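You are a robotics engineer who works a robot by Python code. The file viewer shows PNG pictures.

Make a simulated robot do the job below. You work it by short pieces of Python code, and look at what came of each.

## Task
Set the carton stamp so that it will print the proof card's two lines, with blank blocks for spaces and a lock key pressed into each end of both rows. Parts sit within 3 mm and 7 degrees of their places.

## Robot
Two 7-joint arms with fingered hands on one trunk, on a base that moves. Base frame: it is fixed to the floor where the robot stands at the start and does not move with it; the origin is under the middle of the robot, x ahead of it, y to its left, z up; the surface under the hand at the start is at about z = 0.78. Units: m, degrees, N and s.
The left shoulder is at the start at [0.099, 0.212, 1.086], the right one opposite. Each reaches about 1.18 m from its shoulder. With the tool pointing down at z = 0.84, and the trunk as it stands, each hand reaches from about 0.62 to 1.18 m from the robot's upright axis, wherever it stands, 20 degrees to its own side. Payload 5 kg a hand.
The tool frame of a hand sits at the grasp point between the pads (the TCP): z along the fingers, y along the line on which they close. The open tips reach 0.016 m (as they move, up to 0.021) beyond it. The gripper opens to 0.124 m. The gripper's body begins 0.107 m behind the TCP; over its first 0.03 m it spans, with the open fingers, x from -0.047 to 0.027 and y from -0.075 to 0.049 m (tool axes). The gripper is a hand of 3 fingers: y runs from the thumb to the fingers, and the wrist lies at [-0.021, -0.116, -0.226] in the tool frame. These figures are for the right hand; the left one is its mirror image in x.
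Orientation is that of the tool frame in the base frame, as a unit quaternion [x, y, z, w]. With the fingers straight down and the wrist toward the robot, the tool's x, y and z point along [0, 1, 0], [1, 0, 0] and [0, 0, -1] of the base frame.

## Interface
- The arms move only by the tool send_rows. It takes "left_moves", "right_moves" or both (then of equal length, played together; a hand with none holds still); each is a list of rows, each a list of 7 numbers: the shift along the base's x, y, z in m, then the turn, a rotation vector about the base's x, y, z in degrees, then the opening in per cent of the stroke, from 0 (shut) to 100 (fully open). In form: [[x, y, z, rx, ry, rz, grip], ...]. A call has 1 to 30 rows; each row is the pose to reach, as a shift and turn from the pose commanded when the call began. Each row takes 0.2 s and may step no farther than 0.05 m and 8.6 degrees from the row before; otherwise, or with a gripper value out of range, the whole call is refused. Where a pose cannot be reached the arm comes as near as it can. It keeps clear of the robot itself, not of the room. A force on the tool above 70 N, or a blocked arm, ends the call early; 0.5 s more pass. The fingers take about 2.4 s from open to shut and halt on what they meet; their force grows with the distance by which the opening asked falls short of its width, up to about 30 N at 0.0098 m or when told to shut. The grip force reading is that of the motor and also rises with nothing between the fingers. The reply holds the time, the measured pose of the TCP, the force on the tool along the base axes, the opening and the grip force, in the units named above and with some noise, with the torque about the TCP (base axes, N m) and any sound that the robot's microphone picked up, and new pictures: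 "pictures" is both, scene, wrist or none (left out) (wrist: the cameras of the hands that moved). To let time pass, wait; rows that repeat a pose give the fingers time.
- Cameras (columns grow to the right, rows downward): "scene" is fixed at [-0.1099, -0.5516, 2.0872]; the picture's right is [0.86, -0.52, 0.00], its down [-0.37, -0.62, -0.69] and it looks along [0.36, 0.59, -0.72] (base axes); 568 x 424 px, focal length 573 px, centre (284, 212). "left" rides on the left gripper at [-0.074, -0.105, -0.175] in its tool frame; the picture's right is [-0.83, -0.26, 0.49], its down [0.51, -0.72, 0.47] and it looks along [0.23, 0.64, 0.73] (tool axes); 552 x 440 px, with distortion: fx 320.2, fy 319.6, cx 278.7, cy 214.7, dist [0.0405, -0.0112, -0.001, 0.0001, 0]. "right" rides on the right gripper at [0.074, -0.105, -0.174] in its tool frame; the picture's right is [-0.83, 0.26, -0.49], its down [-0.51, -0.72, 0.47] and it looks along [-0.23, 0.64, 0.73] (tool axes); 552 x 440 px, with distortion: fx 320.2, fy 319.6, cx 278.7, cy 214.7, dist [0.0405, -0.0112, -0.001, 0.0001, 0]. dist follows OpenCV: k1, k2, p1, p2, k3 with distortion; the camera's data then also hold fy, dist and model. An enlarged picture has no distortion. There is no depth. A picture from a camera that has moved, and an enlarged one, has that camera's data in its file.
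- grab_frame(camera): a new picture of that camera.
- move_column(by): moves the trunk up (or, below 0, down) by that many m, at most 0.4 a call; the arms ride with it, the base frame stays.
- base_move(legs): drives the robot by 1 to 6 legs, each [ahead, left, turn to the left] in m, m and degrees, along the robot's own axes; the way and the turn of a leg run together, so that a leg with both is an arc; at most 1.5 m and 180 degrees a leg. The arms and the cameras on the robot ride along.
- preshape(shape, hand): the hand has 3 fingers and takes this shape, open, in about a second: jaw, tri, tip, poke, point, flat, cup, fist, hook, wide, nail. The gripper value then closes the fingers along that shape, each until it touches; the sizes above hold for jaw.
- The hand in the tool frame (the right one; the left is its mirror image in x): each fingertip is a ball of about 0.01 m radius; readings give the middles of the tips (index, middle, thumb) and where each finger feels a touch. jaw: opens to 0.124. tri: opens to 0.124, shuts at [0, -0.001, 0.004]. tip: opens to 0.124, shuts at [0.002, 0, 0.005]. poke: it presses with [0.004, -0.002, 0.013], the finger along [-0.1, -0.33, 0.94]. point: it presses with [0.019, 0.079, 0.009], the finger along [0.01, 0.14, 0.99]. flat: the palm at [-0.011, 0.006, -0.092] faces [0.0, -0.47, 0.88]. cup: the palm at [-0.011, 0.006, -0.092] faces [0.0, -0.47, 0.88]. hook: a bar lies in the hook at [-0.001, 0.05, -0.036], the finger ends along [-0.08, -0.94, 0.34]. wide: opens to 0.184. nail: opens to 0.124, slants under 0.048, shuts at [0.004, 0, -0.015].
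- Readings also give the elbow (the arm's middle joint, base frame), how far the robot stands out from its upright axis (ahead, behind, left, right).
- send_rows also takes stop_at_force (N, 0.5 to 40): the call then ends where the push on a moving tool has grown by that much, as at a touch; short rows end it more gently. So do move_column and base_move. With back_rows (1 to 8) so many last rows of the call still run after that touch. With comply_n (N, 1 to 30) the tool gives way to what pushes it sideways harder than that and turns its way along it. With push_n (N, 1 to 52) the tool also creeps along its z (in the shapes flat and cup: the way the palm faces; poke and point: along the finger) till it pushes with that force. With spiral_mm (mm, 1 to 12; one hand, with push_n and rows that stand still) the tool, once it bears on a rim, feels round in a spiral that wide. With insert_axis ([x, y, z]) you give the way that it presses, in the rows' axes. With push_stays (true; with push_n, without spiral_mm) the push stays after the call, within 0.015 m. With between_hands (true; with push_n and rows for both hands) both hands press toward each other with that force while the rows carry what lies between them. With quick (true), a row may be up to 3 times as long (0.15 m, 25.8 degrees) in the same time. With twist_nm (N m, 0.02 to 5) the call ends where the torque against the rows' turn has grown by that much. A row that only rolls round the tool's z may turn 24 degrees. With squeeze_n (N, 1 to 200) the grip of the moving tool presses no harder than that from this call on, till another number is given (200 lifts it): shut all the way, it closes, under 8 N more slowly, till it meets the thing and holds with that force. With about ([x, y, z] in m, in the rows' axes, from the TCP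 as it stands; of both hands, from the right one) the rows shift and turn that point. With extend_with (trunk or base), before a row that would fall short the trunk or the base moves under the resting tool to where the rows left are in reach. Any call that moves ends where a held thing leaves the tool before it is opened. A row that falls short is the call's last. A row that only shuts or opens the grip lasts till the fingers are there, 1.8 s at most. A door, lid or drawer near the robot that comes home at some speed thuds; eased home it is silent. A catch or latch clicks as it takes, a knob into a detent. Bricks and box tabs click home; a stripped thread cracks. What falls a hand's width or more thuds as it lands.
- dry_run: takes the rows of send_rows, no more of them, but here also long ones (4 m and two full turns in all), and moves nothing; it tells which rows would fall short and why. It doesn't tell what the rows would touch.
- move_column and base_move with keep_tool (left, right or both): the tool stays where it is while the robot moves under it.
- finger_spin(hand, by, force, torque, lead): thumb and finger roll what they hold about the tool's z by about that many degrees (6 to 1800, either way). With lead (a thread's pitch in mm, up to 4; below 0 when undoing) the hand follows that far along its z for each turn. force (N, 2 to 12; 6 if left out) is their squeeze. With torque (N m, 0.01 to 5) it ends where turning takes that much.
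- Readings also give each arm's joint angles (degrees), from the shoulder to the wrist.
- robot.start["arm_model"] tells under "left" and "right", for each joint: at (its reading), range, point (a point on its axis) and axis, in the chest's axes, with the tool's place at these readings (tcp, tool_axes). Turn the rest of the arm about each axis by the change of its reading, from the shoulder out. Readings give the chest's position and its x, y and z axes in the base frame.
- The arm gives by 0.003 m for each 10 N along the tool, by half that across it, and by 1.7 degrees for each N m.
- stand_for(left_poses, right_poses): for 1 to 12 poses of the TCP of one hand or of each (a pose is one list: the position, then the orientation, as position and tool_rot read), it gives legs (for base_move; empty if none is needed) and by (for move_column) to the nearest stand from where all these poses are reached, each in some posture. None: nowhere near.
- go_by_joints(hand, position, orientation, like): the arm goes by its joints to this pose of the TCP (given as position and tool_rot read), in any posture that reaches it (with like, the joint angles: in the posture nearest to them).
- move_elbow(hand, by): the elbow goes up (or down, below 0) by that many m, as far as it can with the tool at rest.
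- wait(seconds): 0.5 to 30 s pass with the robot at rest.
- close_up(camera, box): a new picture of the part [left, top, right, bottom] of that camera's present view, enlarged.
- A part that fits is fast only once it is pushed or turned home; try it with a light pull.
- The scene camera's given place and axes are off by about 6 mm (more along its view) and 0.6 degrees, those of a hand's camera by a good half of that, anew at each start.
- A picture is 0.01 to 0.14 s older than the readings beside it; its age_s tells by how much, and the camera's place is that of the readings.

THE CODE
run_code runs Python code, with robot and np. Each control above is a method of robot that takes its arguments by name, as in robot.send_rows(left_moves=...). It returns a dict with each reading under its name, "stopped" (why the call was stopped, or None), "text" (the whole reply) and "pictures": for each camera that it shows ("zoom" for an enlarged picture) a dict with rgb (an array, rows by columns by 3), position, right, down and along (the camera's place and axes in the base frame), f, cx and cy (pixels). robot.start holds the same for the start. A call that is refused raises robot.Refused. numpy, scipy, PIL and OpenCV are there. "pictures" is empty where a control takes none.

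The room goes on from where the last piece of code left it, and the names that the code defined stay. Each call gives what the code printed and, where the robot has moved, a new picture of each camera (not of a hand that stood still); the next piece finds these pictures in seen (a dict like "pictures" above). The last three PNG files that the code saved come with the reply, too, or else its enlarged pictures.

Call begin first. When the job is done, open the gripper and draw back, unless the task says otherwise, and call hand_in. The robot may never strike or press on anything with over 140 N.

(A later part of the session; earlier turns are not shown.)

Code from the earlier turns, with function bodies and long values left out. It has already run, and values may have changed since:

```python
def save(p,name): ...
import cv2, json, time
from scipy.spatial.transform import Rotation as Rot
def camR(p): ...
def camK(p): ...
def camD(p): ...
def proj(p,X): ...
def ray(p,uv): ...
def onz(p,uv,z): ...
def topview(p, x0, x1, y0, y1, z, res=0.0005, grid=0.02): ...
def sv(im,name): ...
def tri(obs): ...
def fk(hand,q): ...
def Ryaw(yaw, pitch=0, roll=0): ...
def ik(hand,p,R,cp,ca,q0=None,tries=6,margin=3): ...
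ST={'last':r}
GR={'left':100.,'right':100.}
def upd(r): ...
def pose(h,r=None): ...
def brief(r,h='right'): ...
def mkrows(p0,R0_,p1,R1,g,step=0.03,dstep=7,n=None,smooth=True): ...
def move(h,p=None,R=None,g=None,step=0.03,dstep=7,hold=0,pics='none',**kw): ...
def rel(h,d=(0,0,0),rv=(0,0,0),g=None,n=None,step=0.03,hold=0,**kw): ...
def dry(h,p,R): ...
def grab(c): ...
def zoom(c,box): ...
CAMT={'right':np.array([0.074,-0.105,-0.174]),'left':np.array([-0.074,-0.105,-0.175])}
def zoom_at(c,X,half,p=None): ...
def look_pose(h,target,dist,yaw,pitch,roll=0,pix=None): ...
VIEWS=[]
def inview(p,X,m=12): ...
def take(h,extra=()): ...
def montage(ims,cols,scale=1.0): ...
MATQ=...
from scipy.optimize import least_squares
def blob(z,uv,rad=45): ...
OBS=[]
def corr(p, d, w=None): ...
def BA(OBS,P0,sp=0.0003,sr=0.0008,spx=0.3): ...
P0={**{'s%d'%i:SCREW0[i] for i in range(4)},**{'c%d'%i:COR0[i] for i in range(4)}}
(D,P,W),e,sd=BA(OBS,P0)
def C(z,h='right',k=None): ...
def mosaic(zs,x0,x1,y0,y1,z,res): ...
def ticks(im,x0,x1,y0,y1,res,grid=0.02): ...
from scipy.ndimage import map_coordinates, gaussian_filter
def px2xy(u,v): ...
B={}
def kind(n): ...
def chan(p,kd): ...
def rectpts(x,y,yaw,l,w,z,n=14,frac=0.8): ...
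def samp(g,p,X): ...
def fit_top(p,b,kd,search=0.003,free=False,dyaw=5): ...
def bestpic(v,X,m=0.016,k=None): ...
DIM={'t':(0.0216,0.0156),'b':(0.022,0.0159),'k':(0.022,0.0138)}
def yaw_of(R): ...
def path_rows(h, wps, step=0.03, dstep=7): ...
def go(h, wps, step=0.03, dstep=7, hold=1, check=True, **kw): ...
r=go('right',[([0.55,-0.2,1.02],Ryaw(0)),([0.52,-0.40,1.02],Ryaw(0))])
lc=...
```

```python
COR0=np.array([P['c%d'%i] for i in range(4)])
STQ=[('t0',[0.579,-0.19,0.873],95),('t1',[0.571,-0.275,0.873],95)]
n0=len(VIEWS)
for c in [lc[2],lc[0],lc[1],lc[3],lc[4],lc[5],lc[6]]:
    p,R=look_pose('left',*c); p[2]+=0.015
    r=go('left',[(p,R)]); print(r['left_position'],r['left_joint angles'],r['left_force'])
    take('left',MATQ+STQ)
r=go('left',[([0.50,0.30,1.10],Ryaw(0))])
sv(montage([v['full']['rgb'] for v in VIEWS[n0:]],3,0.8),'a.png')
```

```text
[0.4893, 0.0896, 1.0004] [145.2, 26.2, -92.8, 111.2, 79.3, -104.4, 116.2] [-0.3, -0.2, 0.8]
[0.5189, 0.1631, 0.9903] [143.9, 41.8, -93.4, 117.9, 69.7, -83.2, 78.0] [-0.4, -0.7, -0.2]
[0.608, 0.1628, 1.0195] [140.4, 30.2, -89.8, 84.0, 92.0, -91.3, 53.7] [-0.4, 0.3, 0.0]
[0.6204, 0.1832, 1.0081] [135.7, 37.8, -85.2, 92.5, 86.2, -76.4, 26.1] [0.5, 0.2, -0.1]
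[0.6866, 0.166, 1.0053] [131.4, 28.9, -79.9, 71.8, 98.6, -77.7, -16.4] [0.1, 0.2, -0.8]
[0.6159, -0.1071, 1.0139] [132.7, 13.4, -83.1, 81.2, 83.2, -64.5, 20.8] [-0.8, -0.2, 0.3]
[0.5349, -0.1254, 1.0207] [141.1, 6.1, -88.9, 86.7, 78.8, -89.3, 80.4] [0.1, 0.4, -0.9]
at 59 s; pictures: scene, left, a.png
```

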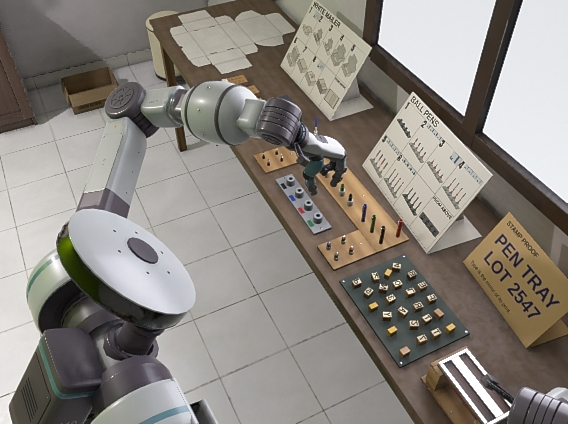

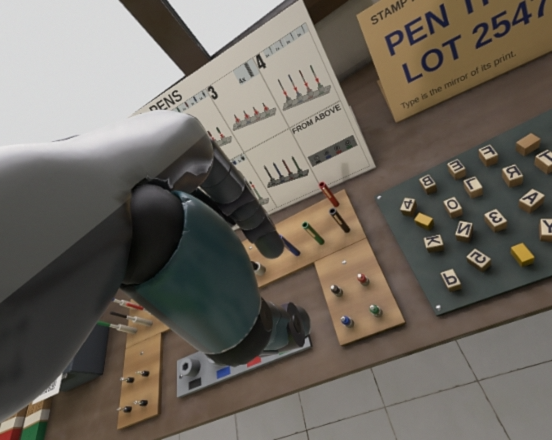

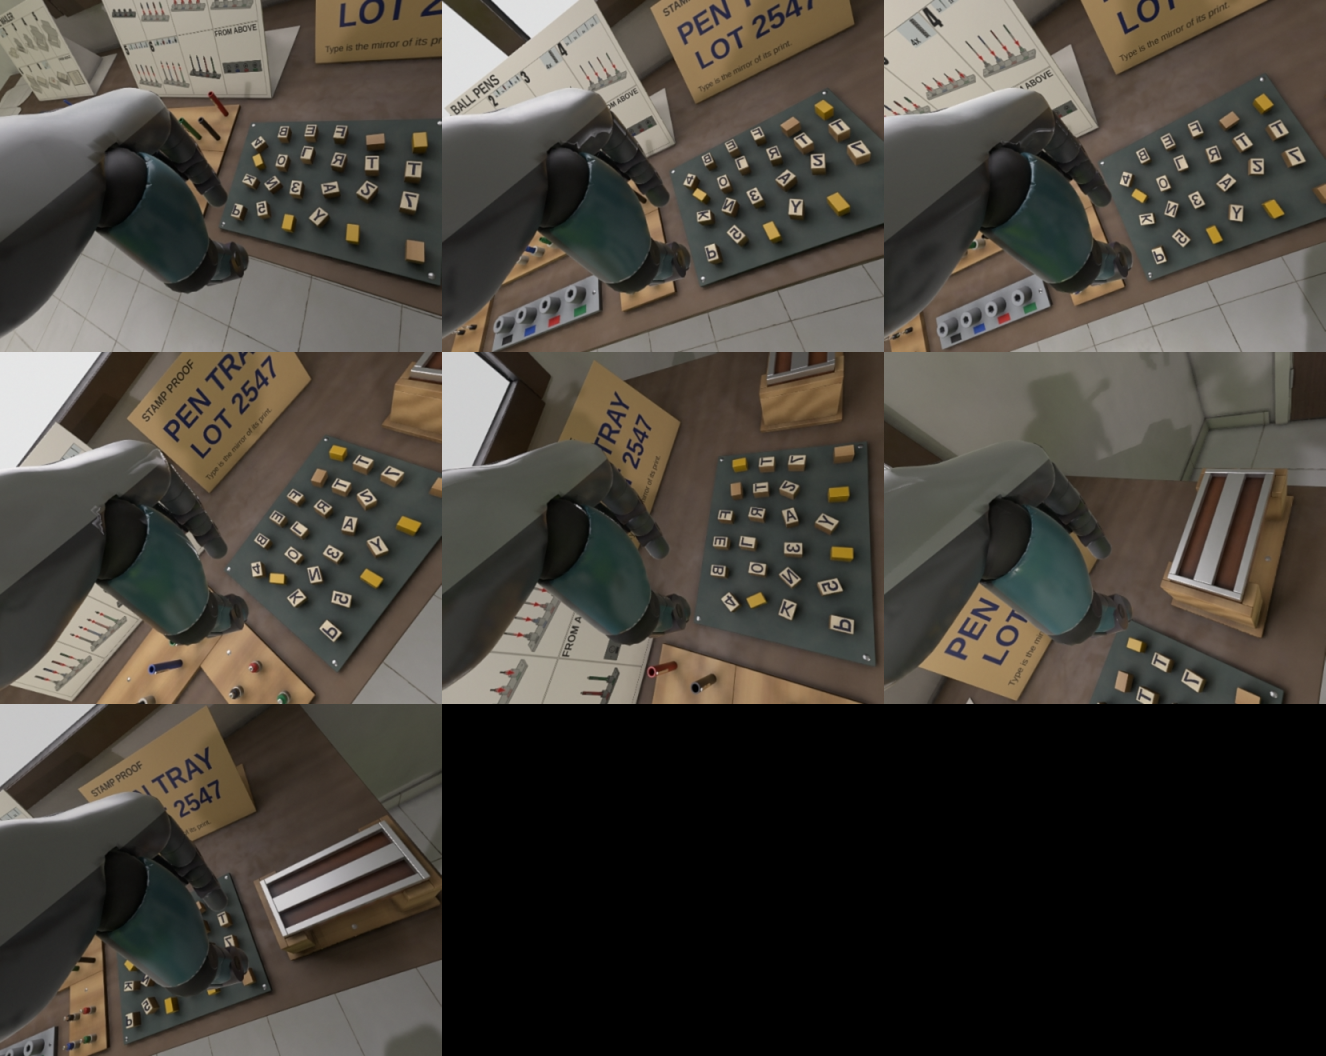

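```python
def take_blocks(h,names,half=60):
    v=take(h)
    for n in names:
        b=B[n]; X=[b['x'],b['y'],b['z']]
        uv=proj(v['full'],X)[0]
        if inview(v['full'],X,25) and (uv[0]<270 if h=='right' else uv[0]>290) and bestpic(v,X) is None: v['z']['b'+n]=zoom_at(h,X,half,v['full'])
    return v
go('right',[([0.58,-0.10,1.0],Ryaw(0))])
n1=len(VIEWS)
for p,yaw in [([0.60,-0.04,0.87],0),([0.62,0.02,0.87],30),([0.57,0.06,0.87],-45),([0.55,0.06,0.87],-90),([0.55,0.12,0.90],-120)]:
    try:
        r=go('right',[(p,Ryaw(yaw))]); print(r['right_position'],r['right_joint angles'],r['right_force'])
        take_blocks('right',list(B))
    except Exception as ex: print(ex)
sv(montage([v['full']['rgb'] for v in VIEWS[n1:]],3,0.8),'a.png')
```

```text
[0.6022, -0.0426, 0.8677] [132.2, 46.5, -99.7, 109.4, -122.4, 68.6, -109.1] [-0.1, -0.1, 0.9]
[0.6191, 0.0218, 0.8723] [131.6, 42.7, -98.6, 101.7, -107.0, 53.2, -143.8] [-0.1, 1.5, 0.4]
[0.5719, 0.0602, 0.8684] [133.2, 25.9, -100.2, 103.6, -116.2, 101.8, -59.4] [-0.6, 0.1, -0.7]
[0.5476, 0.0581, 0.8701] [145.8, 14.5, -117.5, 92.1, -82.8, 102.8, -20.2] [0.2, -0.3, -0.5]
[0.5506, 0.1206, 0.9004] [143.6, 5.8, -114.4, 74.6, -64.7, 111.3, 1.8] [-0.3, -0.1, -0.7]
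at 75 s; pictures: scene, right, a.png
```

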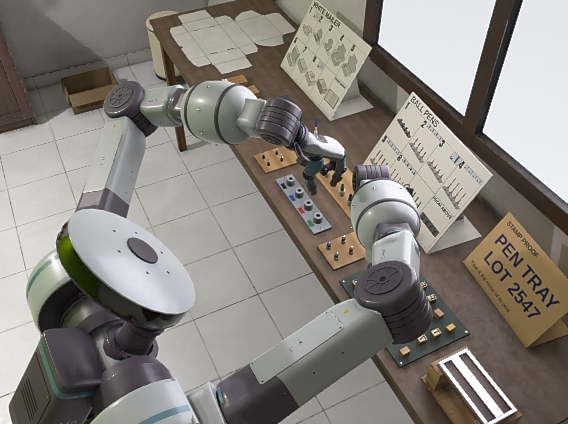

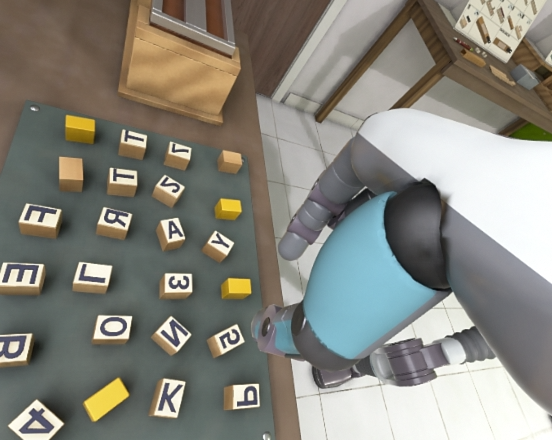

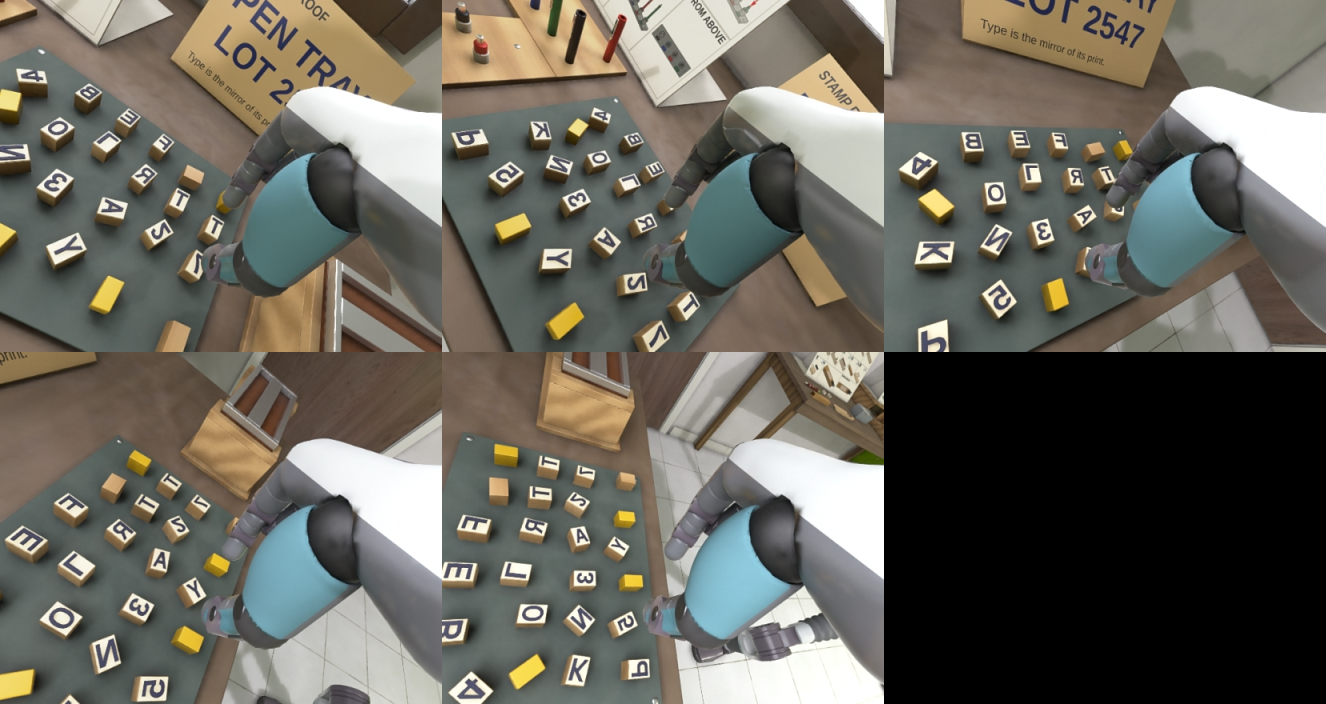

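```python
def collect(search=0.004,useW=False):
    O=[]
    for k,v in enumerate(VIEWS):
        for n,b in B.items():
            X=[b['x'],b['y'],b['z']]
            bp=bestpic(v,X,k=k if useW else None)
            if bp is None: continue
            f=fit_top(bp[1],b,kind(n),search=search,dyaw=2.5)
            if f['good'].min()>0.75 and f['score']>15:
                O.append((k,'B'+n,bp[0],proj(bp[1],[f['x'],f['y'],f['z']])[0]))
    return O
def BA2(OBS,P0,sp=0.0003,sr=0.0008,spx=0.15):
    names=sorted(set(o[1] for o in OBS)); vs=sorted(set(o[0] for o in OBS))
    ni={n:i for i,n in enumerate(names)}; vi={k:i for i,k in enumerate(vs)}
    oi=np.array([ni[o[1]] for o in OBS]); ov=np.array([vi[o[0]] for o in OBS]); oh=np.array([VIEWS[o[0]]['hand']=='left' for o in OBS]).astype(int)
    Rs=np.array([camR(o[2]) for o in OBS]); Os=np.array([o[2]['position'] for o in OBS])
    nn=np.array([cv2.undistortPoints(np.array(o[3],float).reshape(1,1,2),camK(o[2]),camD(o[2])).ravel() for o in OBS])
    sg=np.array([spx if o[1][0]=='B' else 0.4 for o in OBS])
    def un(x): return x[:12].reshape(2,6),x[12:12+3*len(names)].reshape(-1,3),x[12+3*len(names):].reshape(-1,6)
    def res(x,raw=False):
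        Dd,Pp,Ww=un(x)
        o=Os+np.einsum('nij,nj->ni',Rs,Dd[oh,:3])+Ww[ov,:3]
        R=Rot.from_rotvec(Ww[ov,3:]).as_matrix()@Rs@Rot.from_rotvec(Dd[oh,3:]).as_matrix()
        Xc=np.einsum('nij,ni->nj',R,Pp[oi]-o); e=(Xc[:,:2]/Xc[:,2:]-nn)*320
        if raw: return e
        return np.r_[(e/sg[:,None]).ravel(),(Dd/np.r_[[0.004]*3,[0.007]*3]).ravel(),(Ww/np.r_[[sp]*3,[sr]*3]).ravel(),((Pp-np.array([P0[n] for n in names]))/0.05).ravel()]
    x0=np.r_[np.zeros(12),np.ravel([P0[n] for n in names]),np.zeros(6*len(vs))]
    s=least_squares(res,x0,x_scale=0.001,loss='soft_l1',f_scale=2.5)
    Dd,Pp,Ww=un(s.x)
    return ({'right':Dd[0],'left':Dd[1]},dict(zip(names,Pp)),dict(zip(vs,Ww))),res(s.x,True),np.sqrt(np.diag(np.linalg.inv(s.jac.T@s.jac)))
O2=collect(0.006); print(len(O2),np.bincount([o[0] for o in O2]))
P0.update({'B'+n:np.array([b['x'],b['y'],b['z']]) for n,b in B.items()})
(D,P,W),e,sd=BA2(OBS+O2,P0)
print(D,sd[:12]); print('rms',np.sqrt((e**2).mean()),np.abs(e).max())
for n in P: print(n,P[n])
for k in W: print(k,VIEWS[k]['hand'],W[k]*1000)
```

```text
189 [ 0  0  0  0 20 16 19  5  0 14 17 12 17 12  3  1 12 14  4 10 13]
{'right': array([-0.0004,  0.0012,  0.0064, -0.0011, -0.0058,  0.0009]), 'left': array([-0.001 ,  0.0026,  0.0027, -0.0028, -0.002 , -0.0018])} [0.0005 0.0005 0.0006 0.001  0.001  0.0009 0.0007 0.0007 0.0007 0.0013 0.0013 0.001 ]
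rms 0.11540929603776565 1.2482455736581264
B2 [ 0.5968 -0.0036  0.8081]
B3 [0.5944 0.0908 0.8084]
B4 [0.6772 0.17   0.8086]
B5 [0.5559 0.1394 0.8083]
B7 [ 0.5854 -0.0486  0.8081]
BA [0.5968 0.0424 0.8083]
BB [0.6967 0.1262 0.8084]
BE [0.6958 0.0805 0.8085]
BF [0.6902 0.0356 0.8084]
BK [0.604  0.1718 0.8084]
BL [0.655  0.0814 0.8084]
BN [0.5999 0.1299 0.8084]
BO [0.6407 0.1206 0.8084]
BP [0.5476 0.1821 0.8084]
BR [0.642  0.0346 0.8083]
BT1 [ 0.6366 -0.0078  0.8085]
BT2 [ 0.6281 -0.0532  0.8084]
BY [0.5533 0.0538 0.8082]
Bb1 [ 0.6751 -0.0104  0.807 ]
Bb2 [ 0.5261 -0.0534  0.8067]
Bk1 [ 0.6712 -0.0603  0.8072]
Bk2 [0.6421 0.1642 0.8051]
Bk3 [0.5398 0.0956 0.8071]
Bk4 [0.5367 0.0104 0.8068]
c0 [ 0.6218 -0.1501  0.873 ]
c1 [ 0.6089 -0.3211  0.8732]
c2 [ 0.5246 -0.3154  0.8711]
c3 [ 0.5381 -0.1439  0.8738]
s0 [0.7291 0.1983 0.788 ]
s1 [ 0.7072 -0.0841  0.7877]
s2 [ 0.5038 -0.0684  0.7881]
s3 [0.5257 0.2149 0.7844]
0 right [-0.0496 -0.3482  0.0997 -0.7753  0.148  -0.0814]
1 right [-0.184  -0.1107 -0.1136 -0.139   0.3644 -0.3324]
2 right [ 0.348  -0.0857 -0.023  -0.2223 -0.6681  0.279 ]
3 right [ 0.1852  0.6417 -0.1159  1.2845 -0.3424  0.3245]
4 right [ 0.1109 -0.2238 -0.5097 -0.3795  0.0788 -0.4242]
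5 right [-0.834   0.5599 -0.1521  1.5814  1.645  -0.0776]
6 right [-0.2809  0.1201 -0.2929  0.3222  1.0631 -0.6697]
7 right [ 0.7246 -0.2502  0.9022  0.1797 -3.1048 -0.5138]
9 left [ 0.0149  0.6422 -0.3412  1.4734  0.459   0.3569]
10 left [ 0.1953  0.8901  0.3166  2.3211 -0.8452  0.4683]
11 left [ 0.2082 -0.0383 -0.1771 -0.0663 -0.512   0.3572]
12 left [-0.3639 -0.2851  0.1888 -1.0005  0.6676  0.3738]
13 left [-0.5286  0.5325  0.0746  1.2984  1.4328 -0.594 ]
14 left [-0.3577 -0.0515 -0.0805 -0.13    0.9967 -0.1574]
15 left [ 0.1881 -0.0872 -0.0302 -0.323  -0.5156 -0.5117]
16 right [-0.1653 -0.6428  0.2872 -0.6362 -0.158  -0.072 ]
17 right [-0.0796  0.1853 -0.6566 -0.3187  0.5935  0.9204]
18 right [ 0.6573 -0.1604  0.8845 -0.986  -1.5005  0.2834]
19 right [-0.3866 -0.1371  0.2762 -0.3582  0.627   0.1011]
20 right [ 0.694  -0.7966 -0.1502 -1.1617 -1.0576  0.3281]
at 75 s; pictures: none, as the robot has not moved
```

```python
for n,b in B.items():
    X=P['B'+n]; b.update(x=X[0],y=X[1],z={'t':0.8084,'b':0.8069,'k':0.8070}[kind(n)])
go('right',[([0.55,0.05,0.97],Ryaw(-80)),([0.58,-0.1,0.98],Ryaw(-20))])
n2=len(VIEWS)
STQ2=[('t0',[0.601,-0.165,0.873],50),('t1',[0.558,-0.162,0.873],50),('t2',[0.597,-0.235,0.873],50),('t3',[0.552,-0.232,0.873],50),('t4',[0.590,-0.305,0.873],50),('t5',[0.546,-0.302,0.873],50),('tw',[0.573,-0.232,0.873],150)]
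for tgt,dist,yaw,pitch,pix in [([0.578,-0.19,0.873],0.26,-10,22,(140,250)),([0.57,-0.28,0.873],0.26,-10,22,(170,280)),([0.573,-0.232,0.873],0.28,-20,-5,(140,215))]:
    p,R=look_pose('right',tgt,dist,yaw,pitch,0,pix); print(p)
    r=go('right',[(p,R)]); print(r['right_position'],r['right_joint angles'],r['right_force'])
    take('right',STQ2)
for k,nm in zip(range(n2,n2+3),['a.png','b.png','c.png']):
    v=VIEWS[k]; print(C(v['full'])['position'])
    zs=[C(v['z'][n]) for n in v['z'] if n[0] in 'ct' and n!='tw']+[C(v['z']['tw'])]
    im=mosaic(zs,0.515,0.635,-0.335,-0.13,0.873,0.000125); sv(ticks(im,0.515,0.635,-0.335,-0.13,0.000125,0.01),nm)
```

```text
[ 0.5838 -0.2839  0.9315]
[0.584, -0.286, 0.9332] [145.7, 58.3, -108.4, 91.6, -89.9, 77.8, -137.3] [0.0, 0.3, 0.0]
[ 0.5902 -0.3459  0.932 ]
[0.5891, -0.3431, 0.932] [146.5, 60.8, -109.1, 87.2, -88.7, 77.2, -144.4] [0.6, -0.1, -0.1]
[ 0.5021 -0.3203  0.9388]
[0.5021, -0.3214, 0.9422] [146.0, 78.2, -105.6, 122.2, -122.4, 73.5, -111.8] [0.6, 0.6, 1.2]
[ 0.5671 -0.2083  1.126 ]
[ 0.5715 -0.2682  1.1282]
[ 0.416  -0.2139  1.1001]
at 85 s; pictures: scene, right, a.png, b.png, c.png
```

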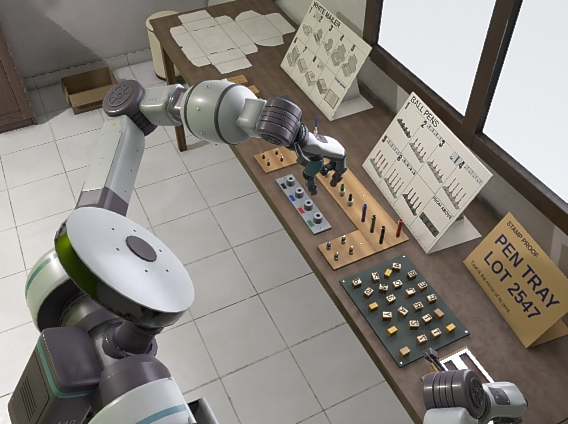

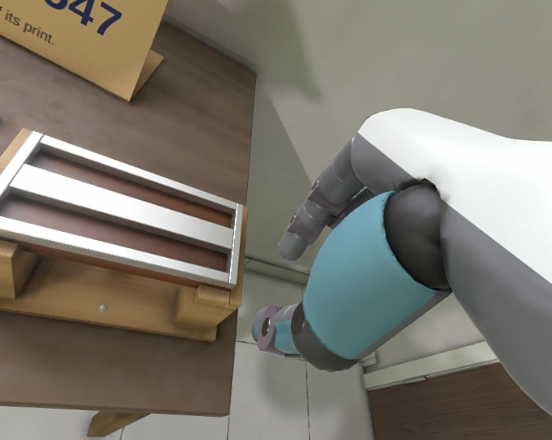

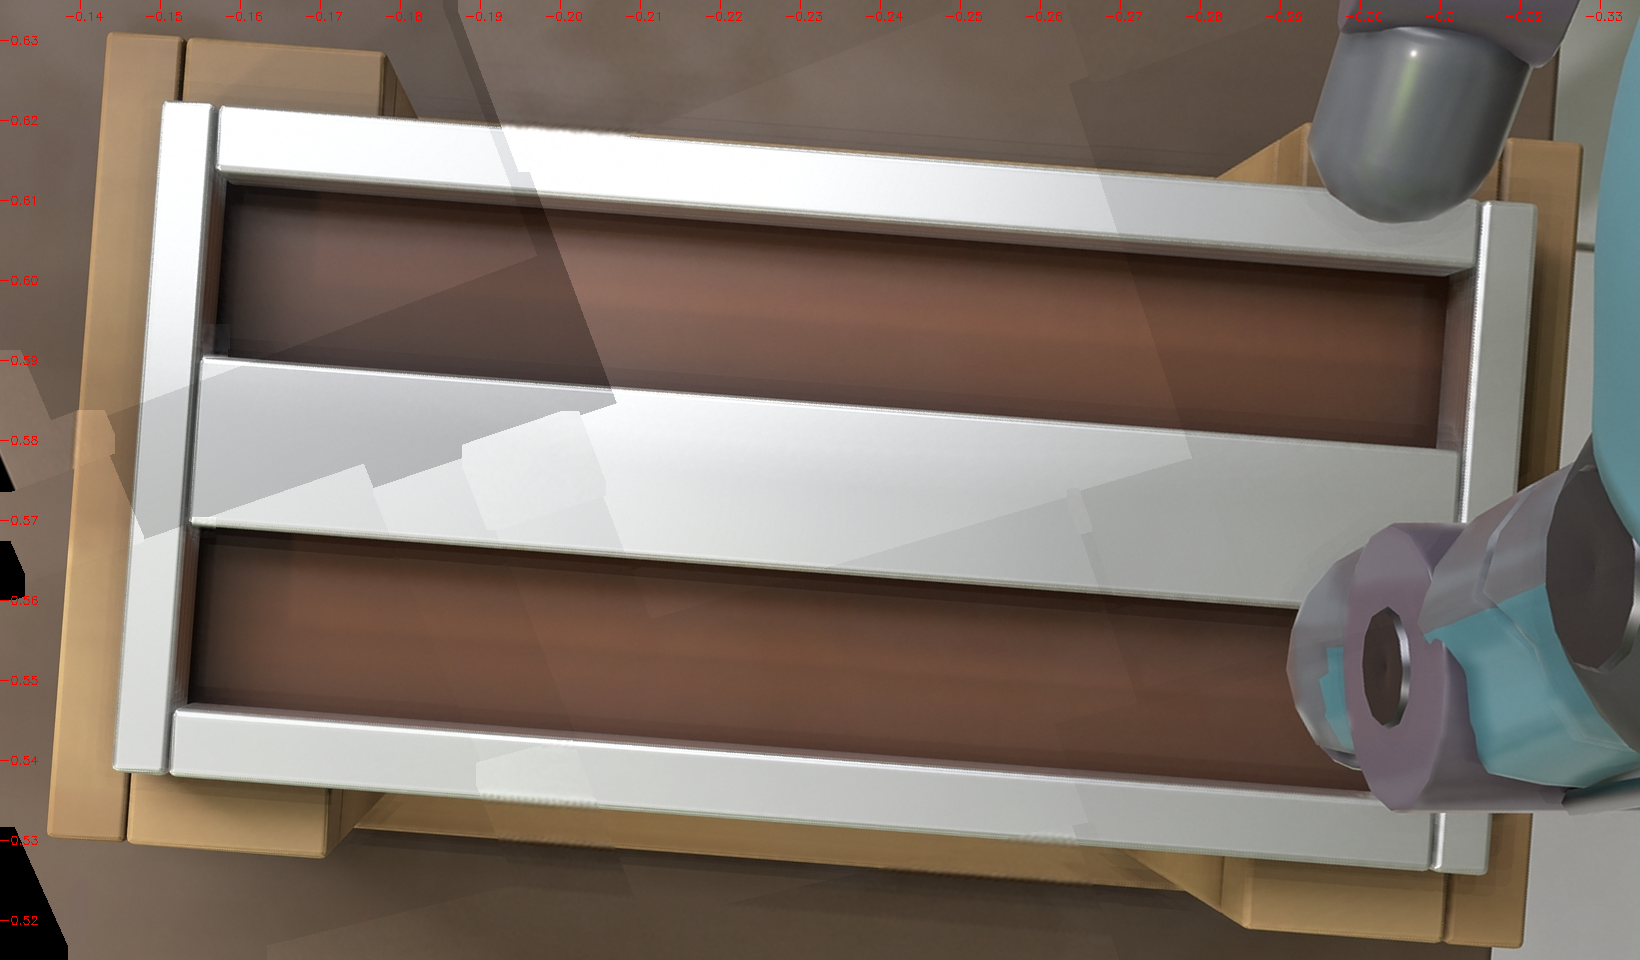

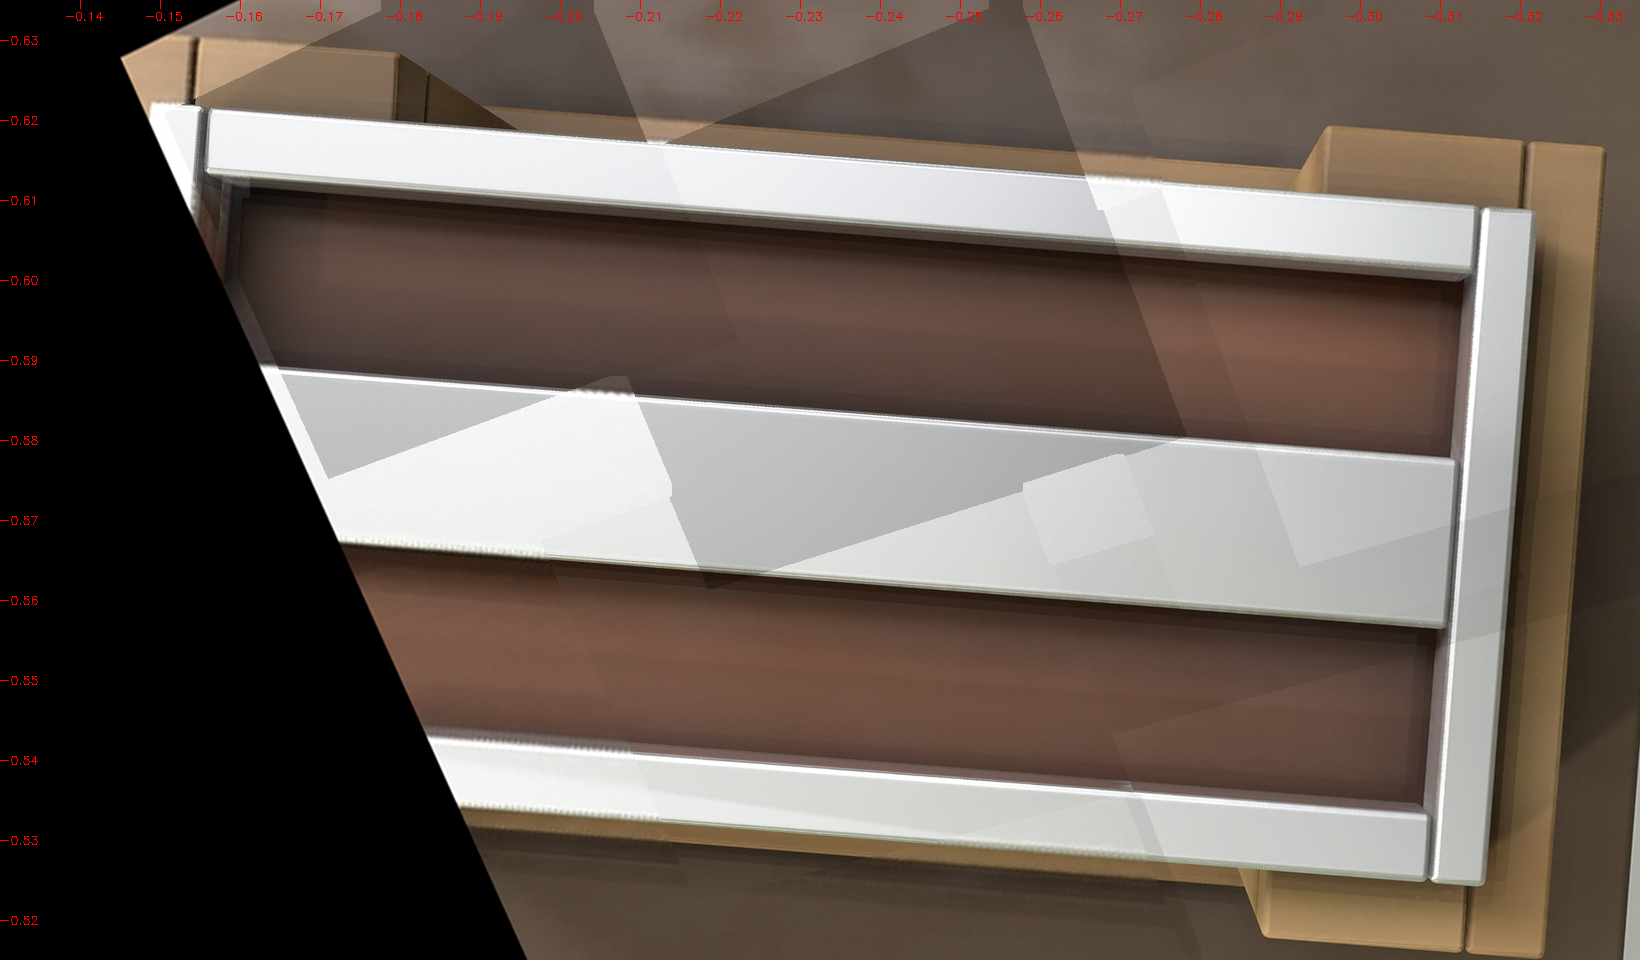

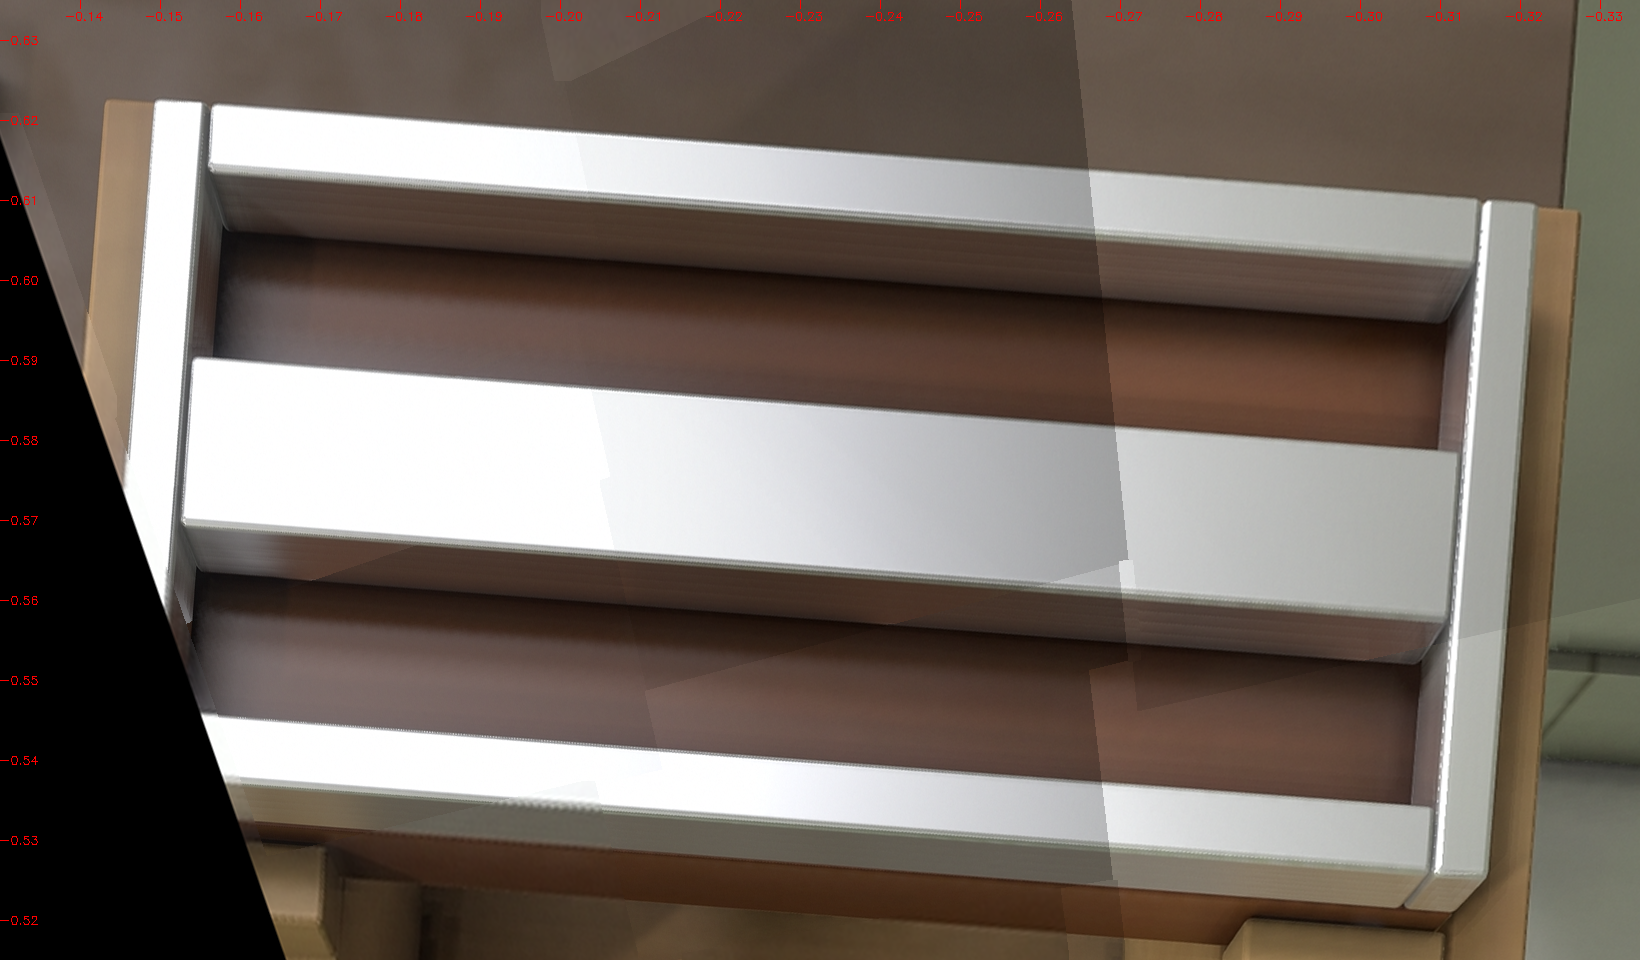

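```python
SY=-4.45
go('right',[([0.573,-0.20,0.93],Ryaw(SY))]); rel('right',g=18,hold=2); print(ST['last']['right_fingertips'],ST['last']['right_width'])
for pitch in [-30,-40,-50]:
  for yaw in [-94,-80]:
    p,R=look_pose('left',[0.573,-0.20,0.92],0.36,yaw,pitch,0,(390,200)); d=dry('left',p,R)
    print(pitch,yaw,p,p+R@CAMT['left'],d['text'][:400].split('left fingertips')[0])
```

```text
[[0.0023, 0.0206, 0.0048], [-0.0135, -0.0033, -0.0569], [-0.0001, -0.0208, 0.0032]] 0.0225
-30 -94 [ 0.6847 -0.0646  0.9808] [0.6233 0.1186 1.0799] every row is in reach

-30 -80 [ 0.6486 -0.0416  0.9808] [0.5447 0.1213 1.0799] every row is in reach

-40 -94 [ 0.6853 -0.0562  0.9551] [0.6249 0.1414 1.0217] every row is in reach

-40 -80 [ 0.6471 -0.0333  0.9551] [0.5408 0.1438 1.0217] every row is in reach

-50 -94 [ 0.6855 -0.0524  0.9283] [0.6258 0.1538 0.9604] every row is in reach

-50 -80 [ 0.6465 -0.0296  0.9283] [0.5386 0.1561 0.9604] every row is in reach
at 88 s; pictures: scene, right
```

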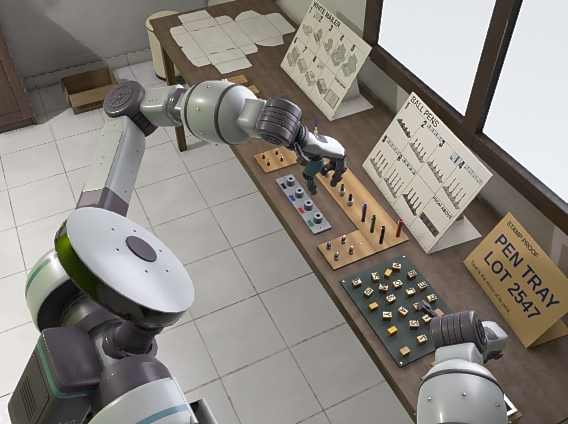

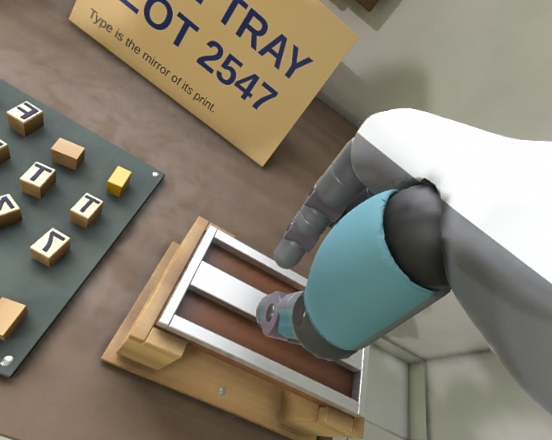

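```python
pL,RL=look_pose('left',[0.573,-0.20,0.92],0.36,-85,-38,0,(390,200))
r=go('left',[([0.62,0.12,1.05],Ryaw(-60,-15)),(pL,RL)]); print(r['left_elbow'],r['left_joint angles'])
upd(robot.wait(seconds=0.5))
def planeview(p,o,ex,ey,x0,x1,y0,y1,res,grid=0.01):
    xs=np.arange(x0,x1,res); ys=np.arange(y0,y1,res)
    XX,YY=np.meshgrid(xs,ys)
    Pp=np.array(o)+XX[...,None]*np.array(ex)+YY[...,None]*np.array(ey)
    uv=proj(p,Pp.reshape(-1,3)).reshape(len(ys),len(xs),2).astype(np.float32)
    im=cv2.remap(np.ascontiguousarray(p['rgb']),uv[...,0],uv[...,1],cv2.INTER_CUBIC)
    if grid:
        ov=im.copy()
        for x in np.arange(np.ceil(x0/grid)*grid,x1,grid):
            u=int(round((x-x0)/res)); cv2.line(ov,(u,0),(u,im.shape[0]),(255,60,60),1); cv2.putText(im,'%d'%round(x*1000),(u+2,12),0,0.4,(255,255,0),1)
        for y in np.arange(np.ceil(y0/grid)*grid,y1,grid):
            v=int(round((y-y0)/res)); cv2.line(ov,(0,v),(im.shape[1],v),(255,60,60),1); cv2.putText(im,'%d'%round(y*1000),(2,v-2),0,0.4,(255,255,0),1)
        im=cv2.addWeighted(im,0.7,ov,0.3,0)
    return im
def sideview(half=55):
    p,R=pose('right'); z=zoom_at('left',p,half)
    return planeview(C(z,'left'),p,-R[:,1],R[:,2],-0.05,0.05,-0.04,0.035,0.00015)
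ims=[sideview()]
rel('right',g=23,hold=2); print(ST['last']['right_fingertips'],ST['last']['right_width']); ims.append(sideview())
upd(robot.preshape(shape='nail',hand='right')); rel('right',g=18,hold=2); print(ST['last']['right_fingertips'],ST['last']['right_width']); ims.append(sideview())
upd(robot.preshape(shape='tip',hand='right')); rel('right',g=28,hold=2); print(ST['last']['right_fingertips'],ST['last']['right_width']); ims.append(sideview())
sv(montage(ims,2),'a.png')
```

```text
[0.3275, 0.473, 0.9685] [106.5, 23.3, -61.4, 75.4, 122.1, -49.1, -55.3]
[[0.0031, 0.0242, 0.0054], [-0.0135, -0.0033, -0.0569], [0.0, -0.0245, 0.0032]] 0.0289
[[0.0045, 0.021, -0.0149], [-0.0135, -0.0033, -0.0569], [0.0031, -0.022, -0.0167]] 0.0226
[[0.0025, 0.0267, 0.0064], [-0.013, -0.0044, -0.0555], [-0.0004, -0.0286, 0.0041]] 0.0317
at 100 s; pictures: scene, right, left, a.png
```

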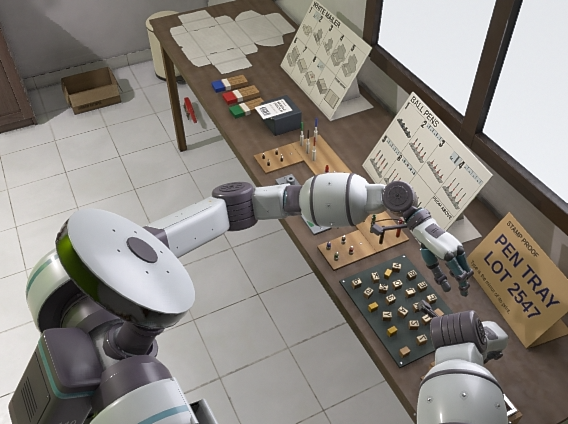

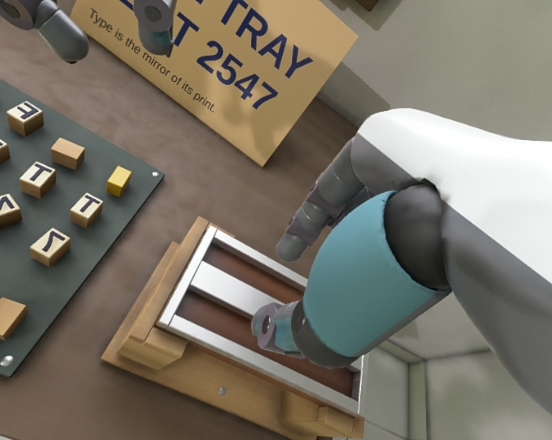

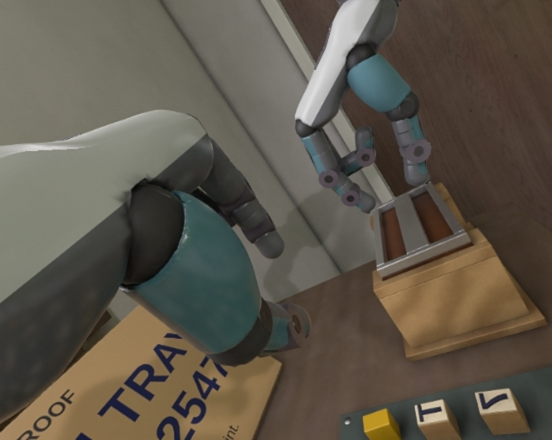

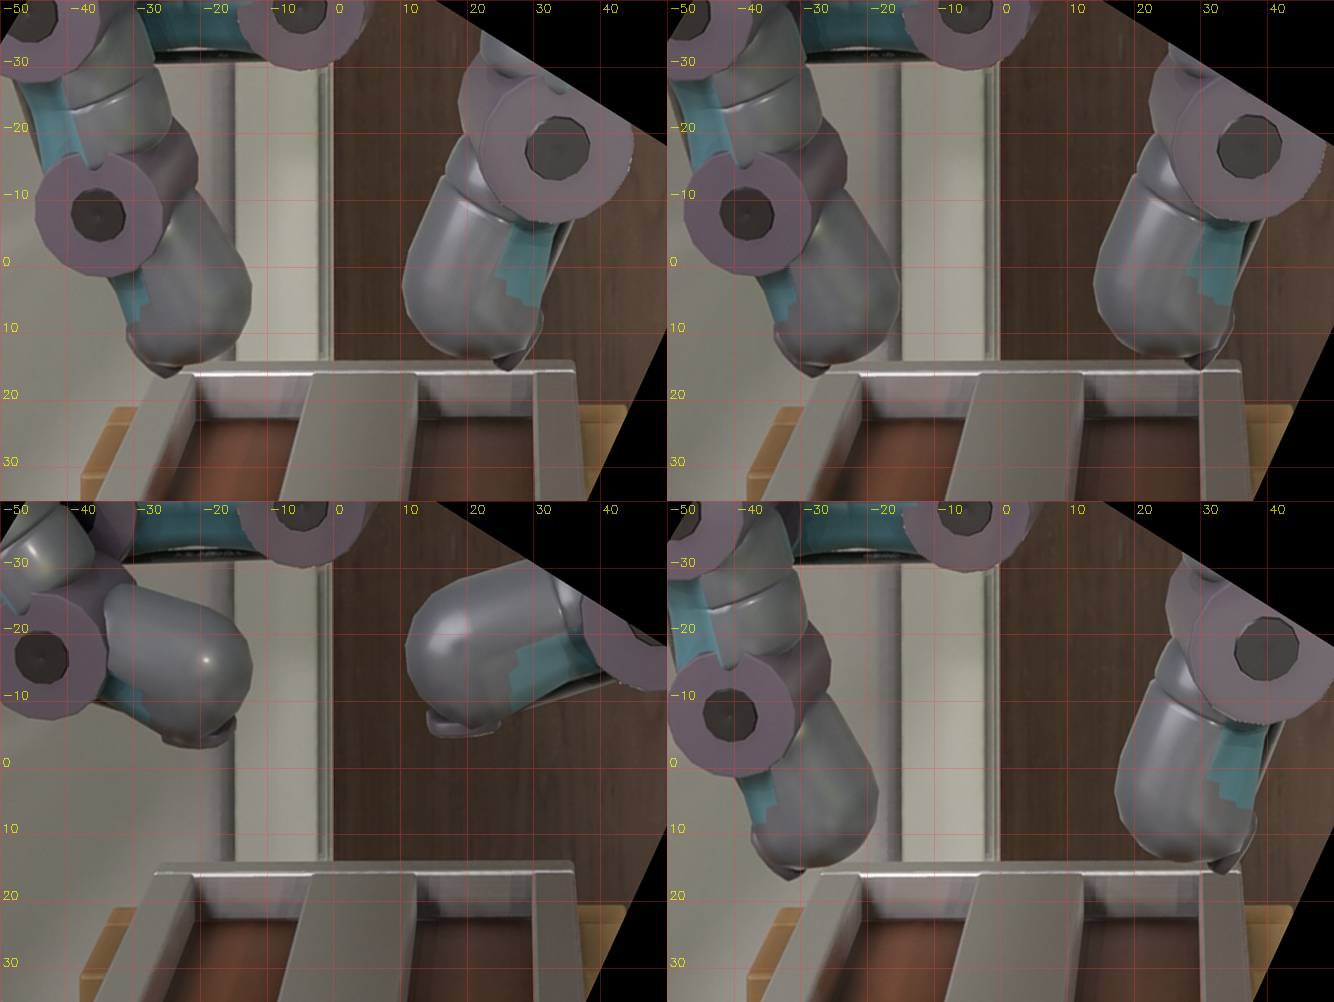

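```python
LPARK=([0.40,0.55,1.15],Ryaw(0))
go('left',[([0.60,0.15,1.08],Ryaw(-60,-15)),LPARK]); print(ST['last']['left_joint angles'])
def rdist(b,n,pts):
    l,w=DIM[kind(n)]; c,s=np.cos(np.radians(b['yaw'])),np.sin(np.radians(b['yaw']))
    d=np.array(pts)-[b['x'],b['y']]; u=np.abs(d@[c,s])-l/2; v=np.abs(d@[-s,c])-w/2
    return np.hypot(np.maximum(u,0),np.maximum(v,0))
def clearance(n,x,y,yaw,half,margin=0.003,skip=()):
    a=np.array([np.cos(np.radians(yaw)),np.sin(np.radians(yaw))]); out=[]
    for sgn,rad in [(1,0.0098),(-1,0.0105)]:
        pts=[np.array([x,y])+sgn*a*(half+margin+rad+e) for e in (0,0.002)]
        out.append(min((round((rdist(b,m,pts).min()-rad)*1000,1),m) for m,b in B.items() if m!=n and m not in skip and not b.get('placed')))
    return out
for n,b in B.items():
    l,w=DIM[kind(n)]; y=(b['yaw']+135)%180-135
    y2=(b['yaw']+90+135)%180-135
    print('%3s yaw %6.1f long %6.1f'%(n,b['yaw'],y),[(float(a),m) for a,m in clearance(n,b['x'],b['y'],y,l/2)],' narrow %6.1f'%y2,[(float(a),m) for a,m in clearance(n,b['x'],b['y'],y2,w/2)])
```

```text
[139.2, 84.2, -68.6, 117.7, 87.6, -89.5, 33.7]
  4 yaw  132.6 long  -47.4 [(7.1, 'B'), (6.9, 'k2')]  narrow   42.6 [(32.8, 'k2'), (-0.4, 'k2')]
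  B yaw   -3.9 long   -3.9 [(29.6, 'E'), (7.6, 'O')]  narrow  -93.9 [(5.4, 'E'), (8.1, '4')]
  E yaw   -4.6 long   -4.6 [(31.0, 'F'), (-7.1, 'L')]  narrow  -94.6 [(5.1, 'F'), (4.0, 'B')]
  F yaw   -8.8 long   -8.8 [(30.8, 'E'), (-0.5, 'R')]  narrow  -98.8 [(3.1, 'b1'), (3.7, 'E')]
 b1 yaw   94.9 long  -85.1 [(7.2, 'k1'), (4.1, 'F')]  narrow    4.9 [(24.9, 'F'), (-6.2, 'T1')]
 k1 yaw    2.8 long    2.8 [(30.3, 'b1'), (-4.0, 'T2')]  narrow  -87.2 [(28.7, 'T2'), (5.5, 'b1')]
 k2 yaw   28.5 long   28.5 [(-7.4, '4'), (2.7, 'K')]  narrow  -61.5 [(8.2, 'O'), (6.7, 'K')]
  O yaw   -7.7 long   -7.7 [(9.6, 'B'), (-6.9, 'N')]  narrow  -97.7 [(1.0, 'L'), (1.4, 'k2')]
  L yaw  171.0 long   -9.0 [(-5.4, 'E'), (13.5, '3')]  narrow  -99.0 [(8.4, 'R'), (0.4, 'O')]
  R yaw  -12.6 long  -12.6 [(1.6, 'F'), (0.2, 'A')]  narrow -102.6 [(2.7, 'T1'), (6.7, 'L')]
 T1 yaw    0.6 long    0.6 [(-5.2, 'b1'), (-7.5, '2')]  narrow  -89.4 [(5.8, 'T2'), (1.5, 'R')]
 T2 yaw   -4.5 long   -4.5 [(-3.5, 'k1'), (-4.6, '7')]  narrow  -94.5 [(24.8, 'k1'), (3.8, 'T1')]
  K yaw -108.5 long -108.5 [(-4.9, 'N'), (24.1, 'k2')]  narrow  -18.5 [(-6.0, 'k2'), (13.0, 'P')]
  N yaw  -46.6 long  -46.6 [(2.1, 'O'), (6.3, '5')]  narrow   43.4 [(6.2, 'K'), (4.4, '3')]
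  3 yaw   -2.8 long   -2.8 [(15.3, 'L'), (7.0, 'k3')]  narrow  -92.8 [(5.3, 'A'), (-4.2, 'N')]
  A yaw  -75.5 long  -75.5 [(3.7, '2'), (4.8, '3')]  narrow   14.5 [(5.1, 'R'), (5.7, 'Y')]
  2 yaw  148.1 long  -31.9 [(-2.3, 'T1'), (15.5, 'A')]  narrow -121.9 [(7.8, '7'), (7.1, 'A')]
  7 yaw   -9.7 long   -9.7 [(-3.1, 'T2'), (11.7, 'b2')]  narrow  -99.7 [(26.1, 'T2'), (4.4, '2')]
  P yaw  172.2 long   -7.8 [(14.0, 'K'), (35.9, '5')]  narrow  -97.8 [(5.3, '5'), (42.4, 'K')]
  5 yaw   17.9 long   17.9 [(5.4, 'N'), (17.5, 'k3')]  narrow  -72.1 [(10.1, 'k3'), (2.0, 'P')]
 k3 yaw   -4.2 long   -4.2 [(8.3, '3'), (34.7, '5')]  narrow  -94.2 [(3.3, 'Y'), (2.0, '5')]
  Y yaw  -35.0 long  -35.0 [(5.0, 'A'), (9.9, 'k3')]  narrow -125.0 [(8.2, 'k4'), (9.1, '3')]
 k4 yaw   -0.4 long   -0.4 [(15.9, '2'), (40.7, 'Y')]  narrow  -90.4 [(24.6, 'b2'), (8.4, 'Y')]
 b2 yaw   -1.4 long   -1.4 [(11.7, '7'), (50.7, 'k4')]  narrow  -91.4 [(41.9, '7'), (23.0, 'k4')]
at 105 s; pictures: scene, left
```

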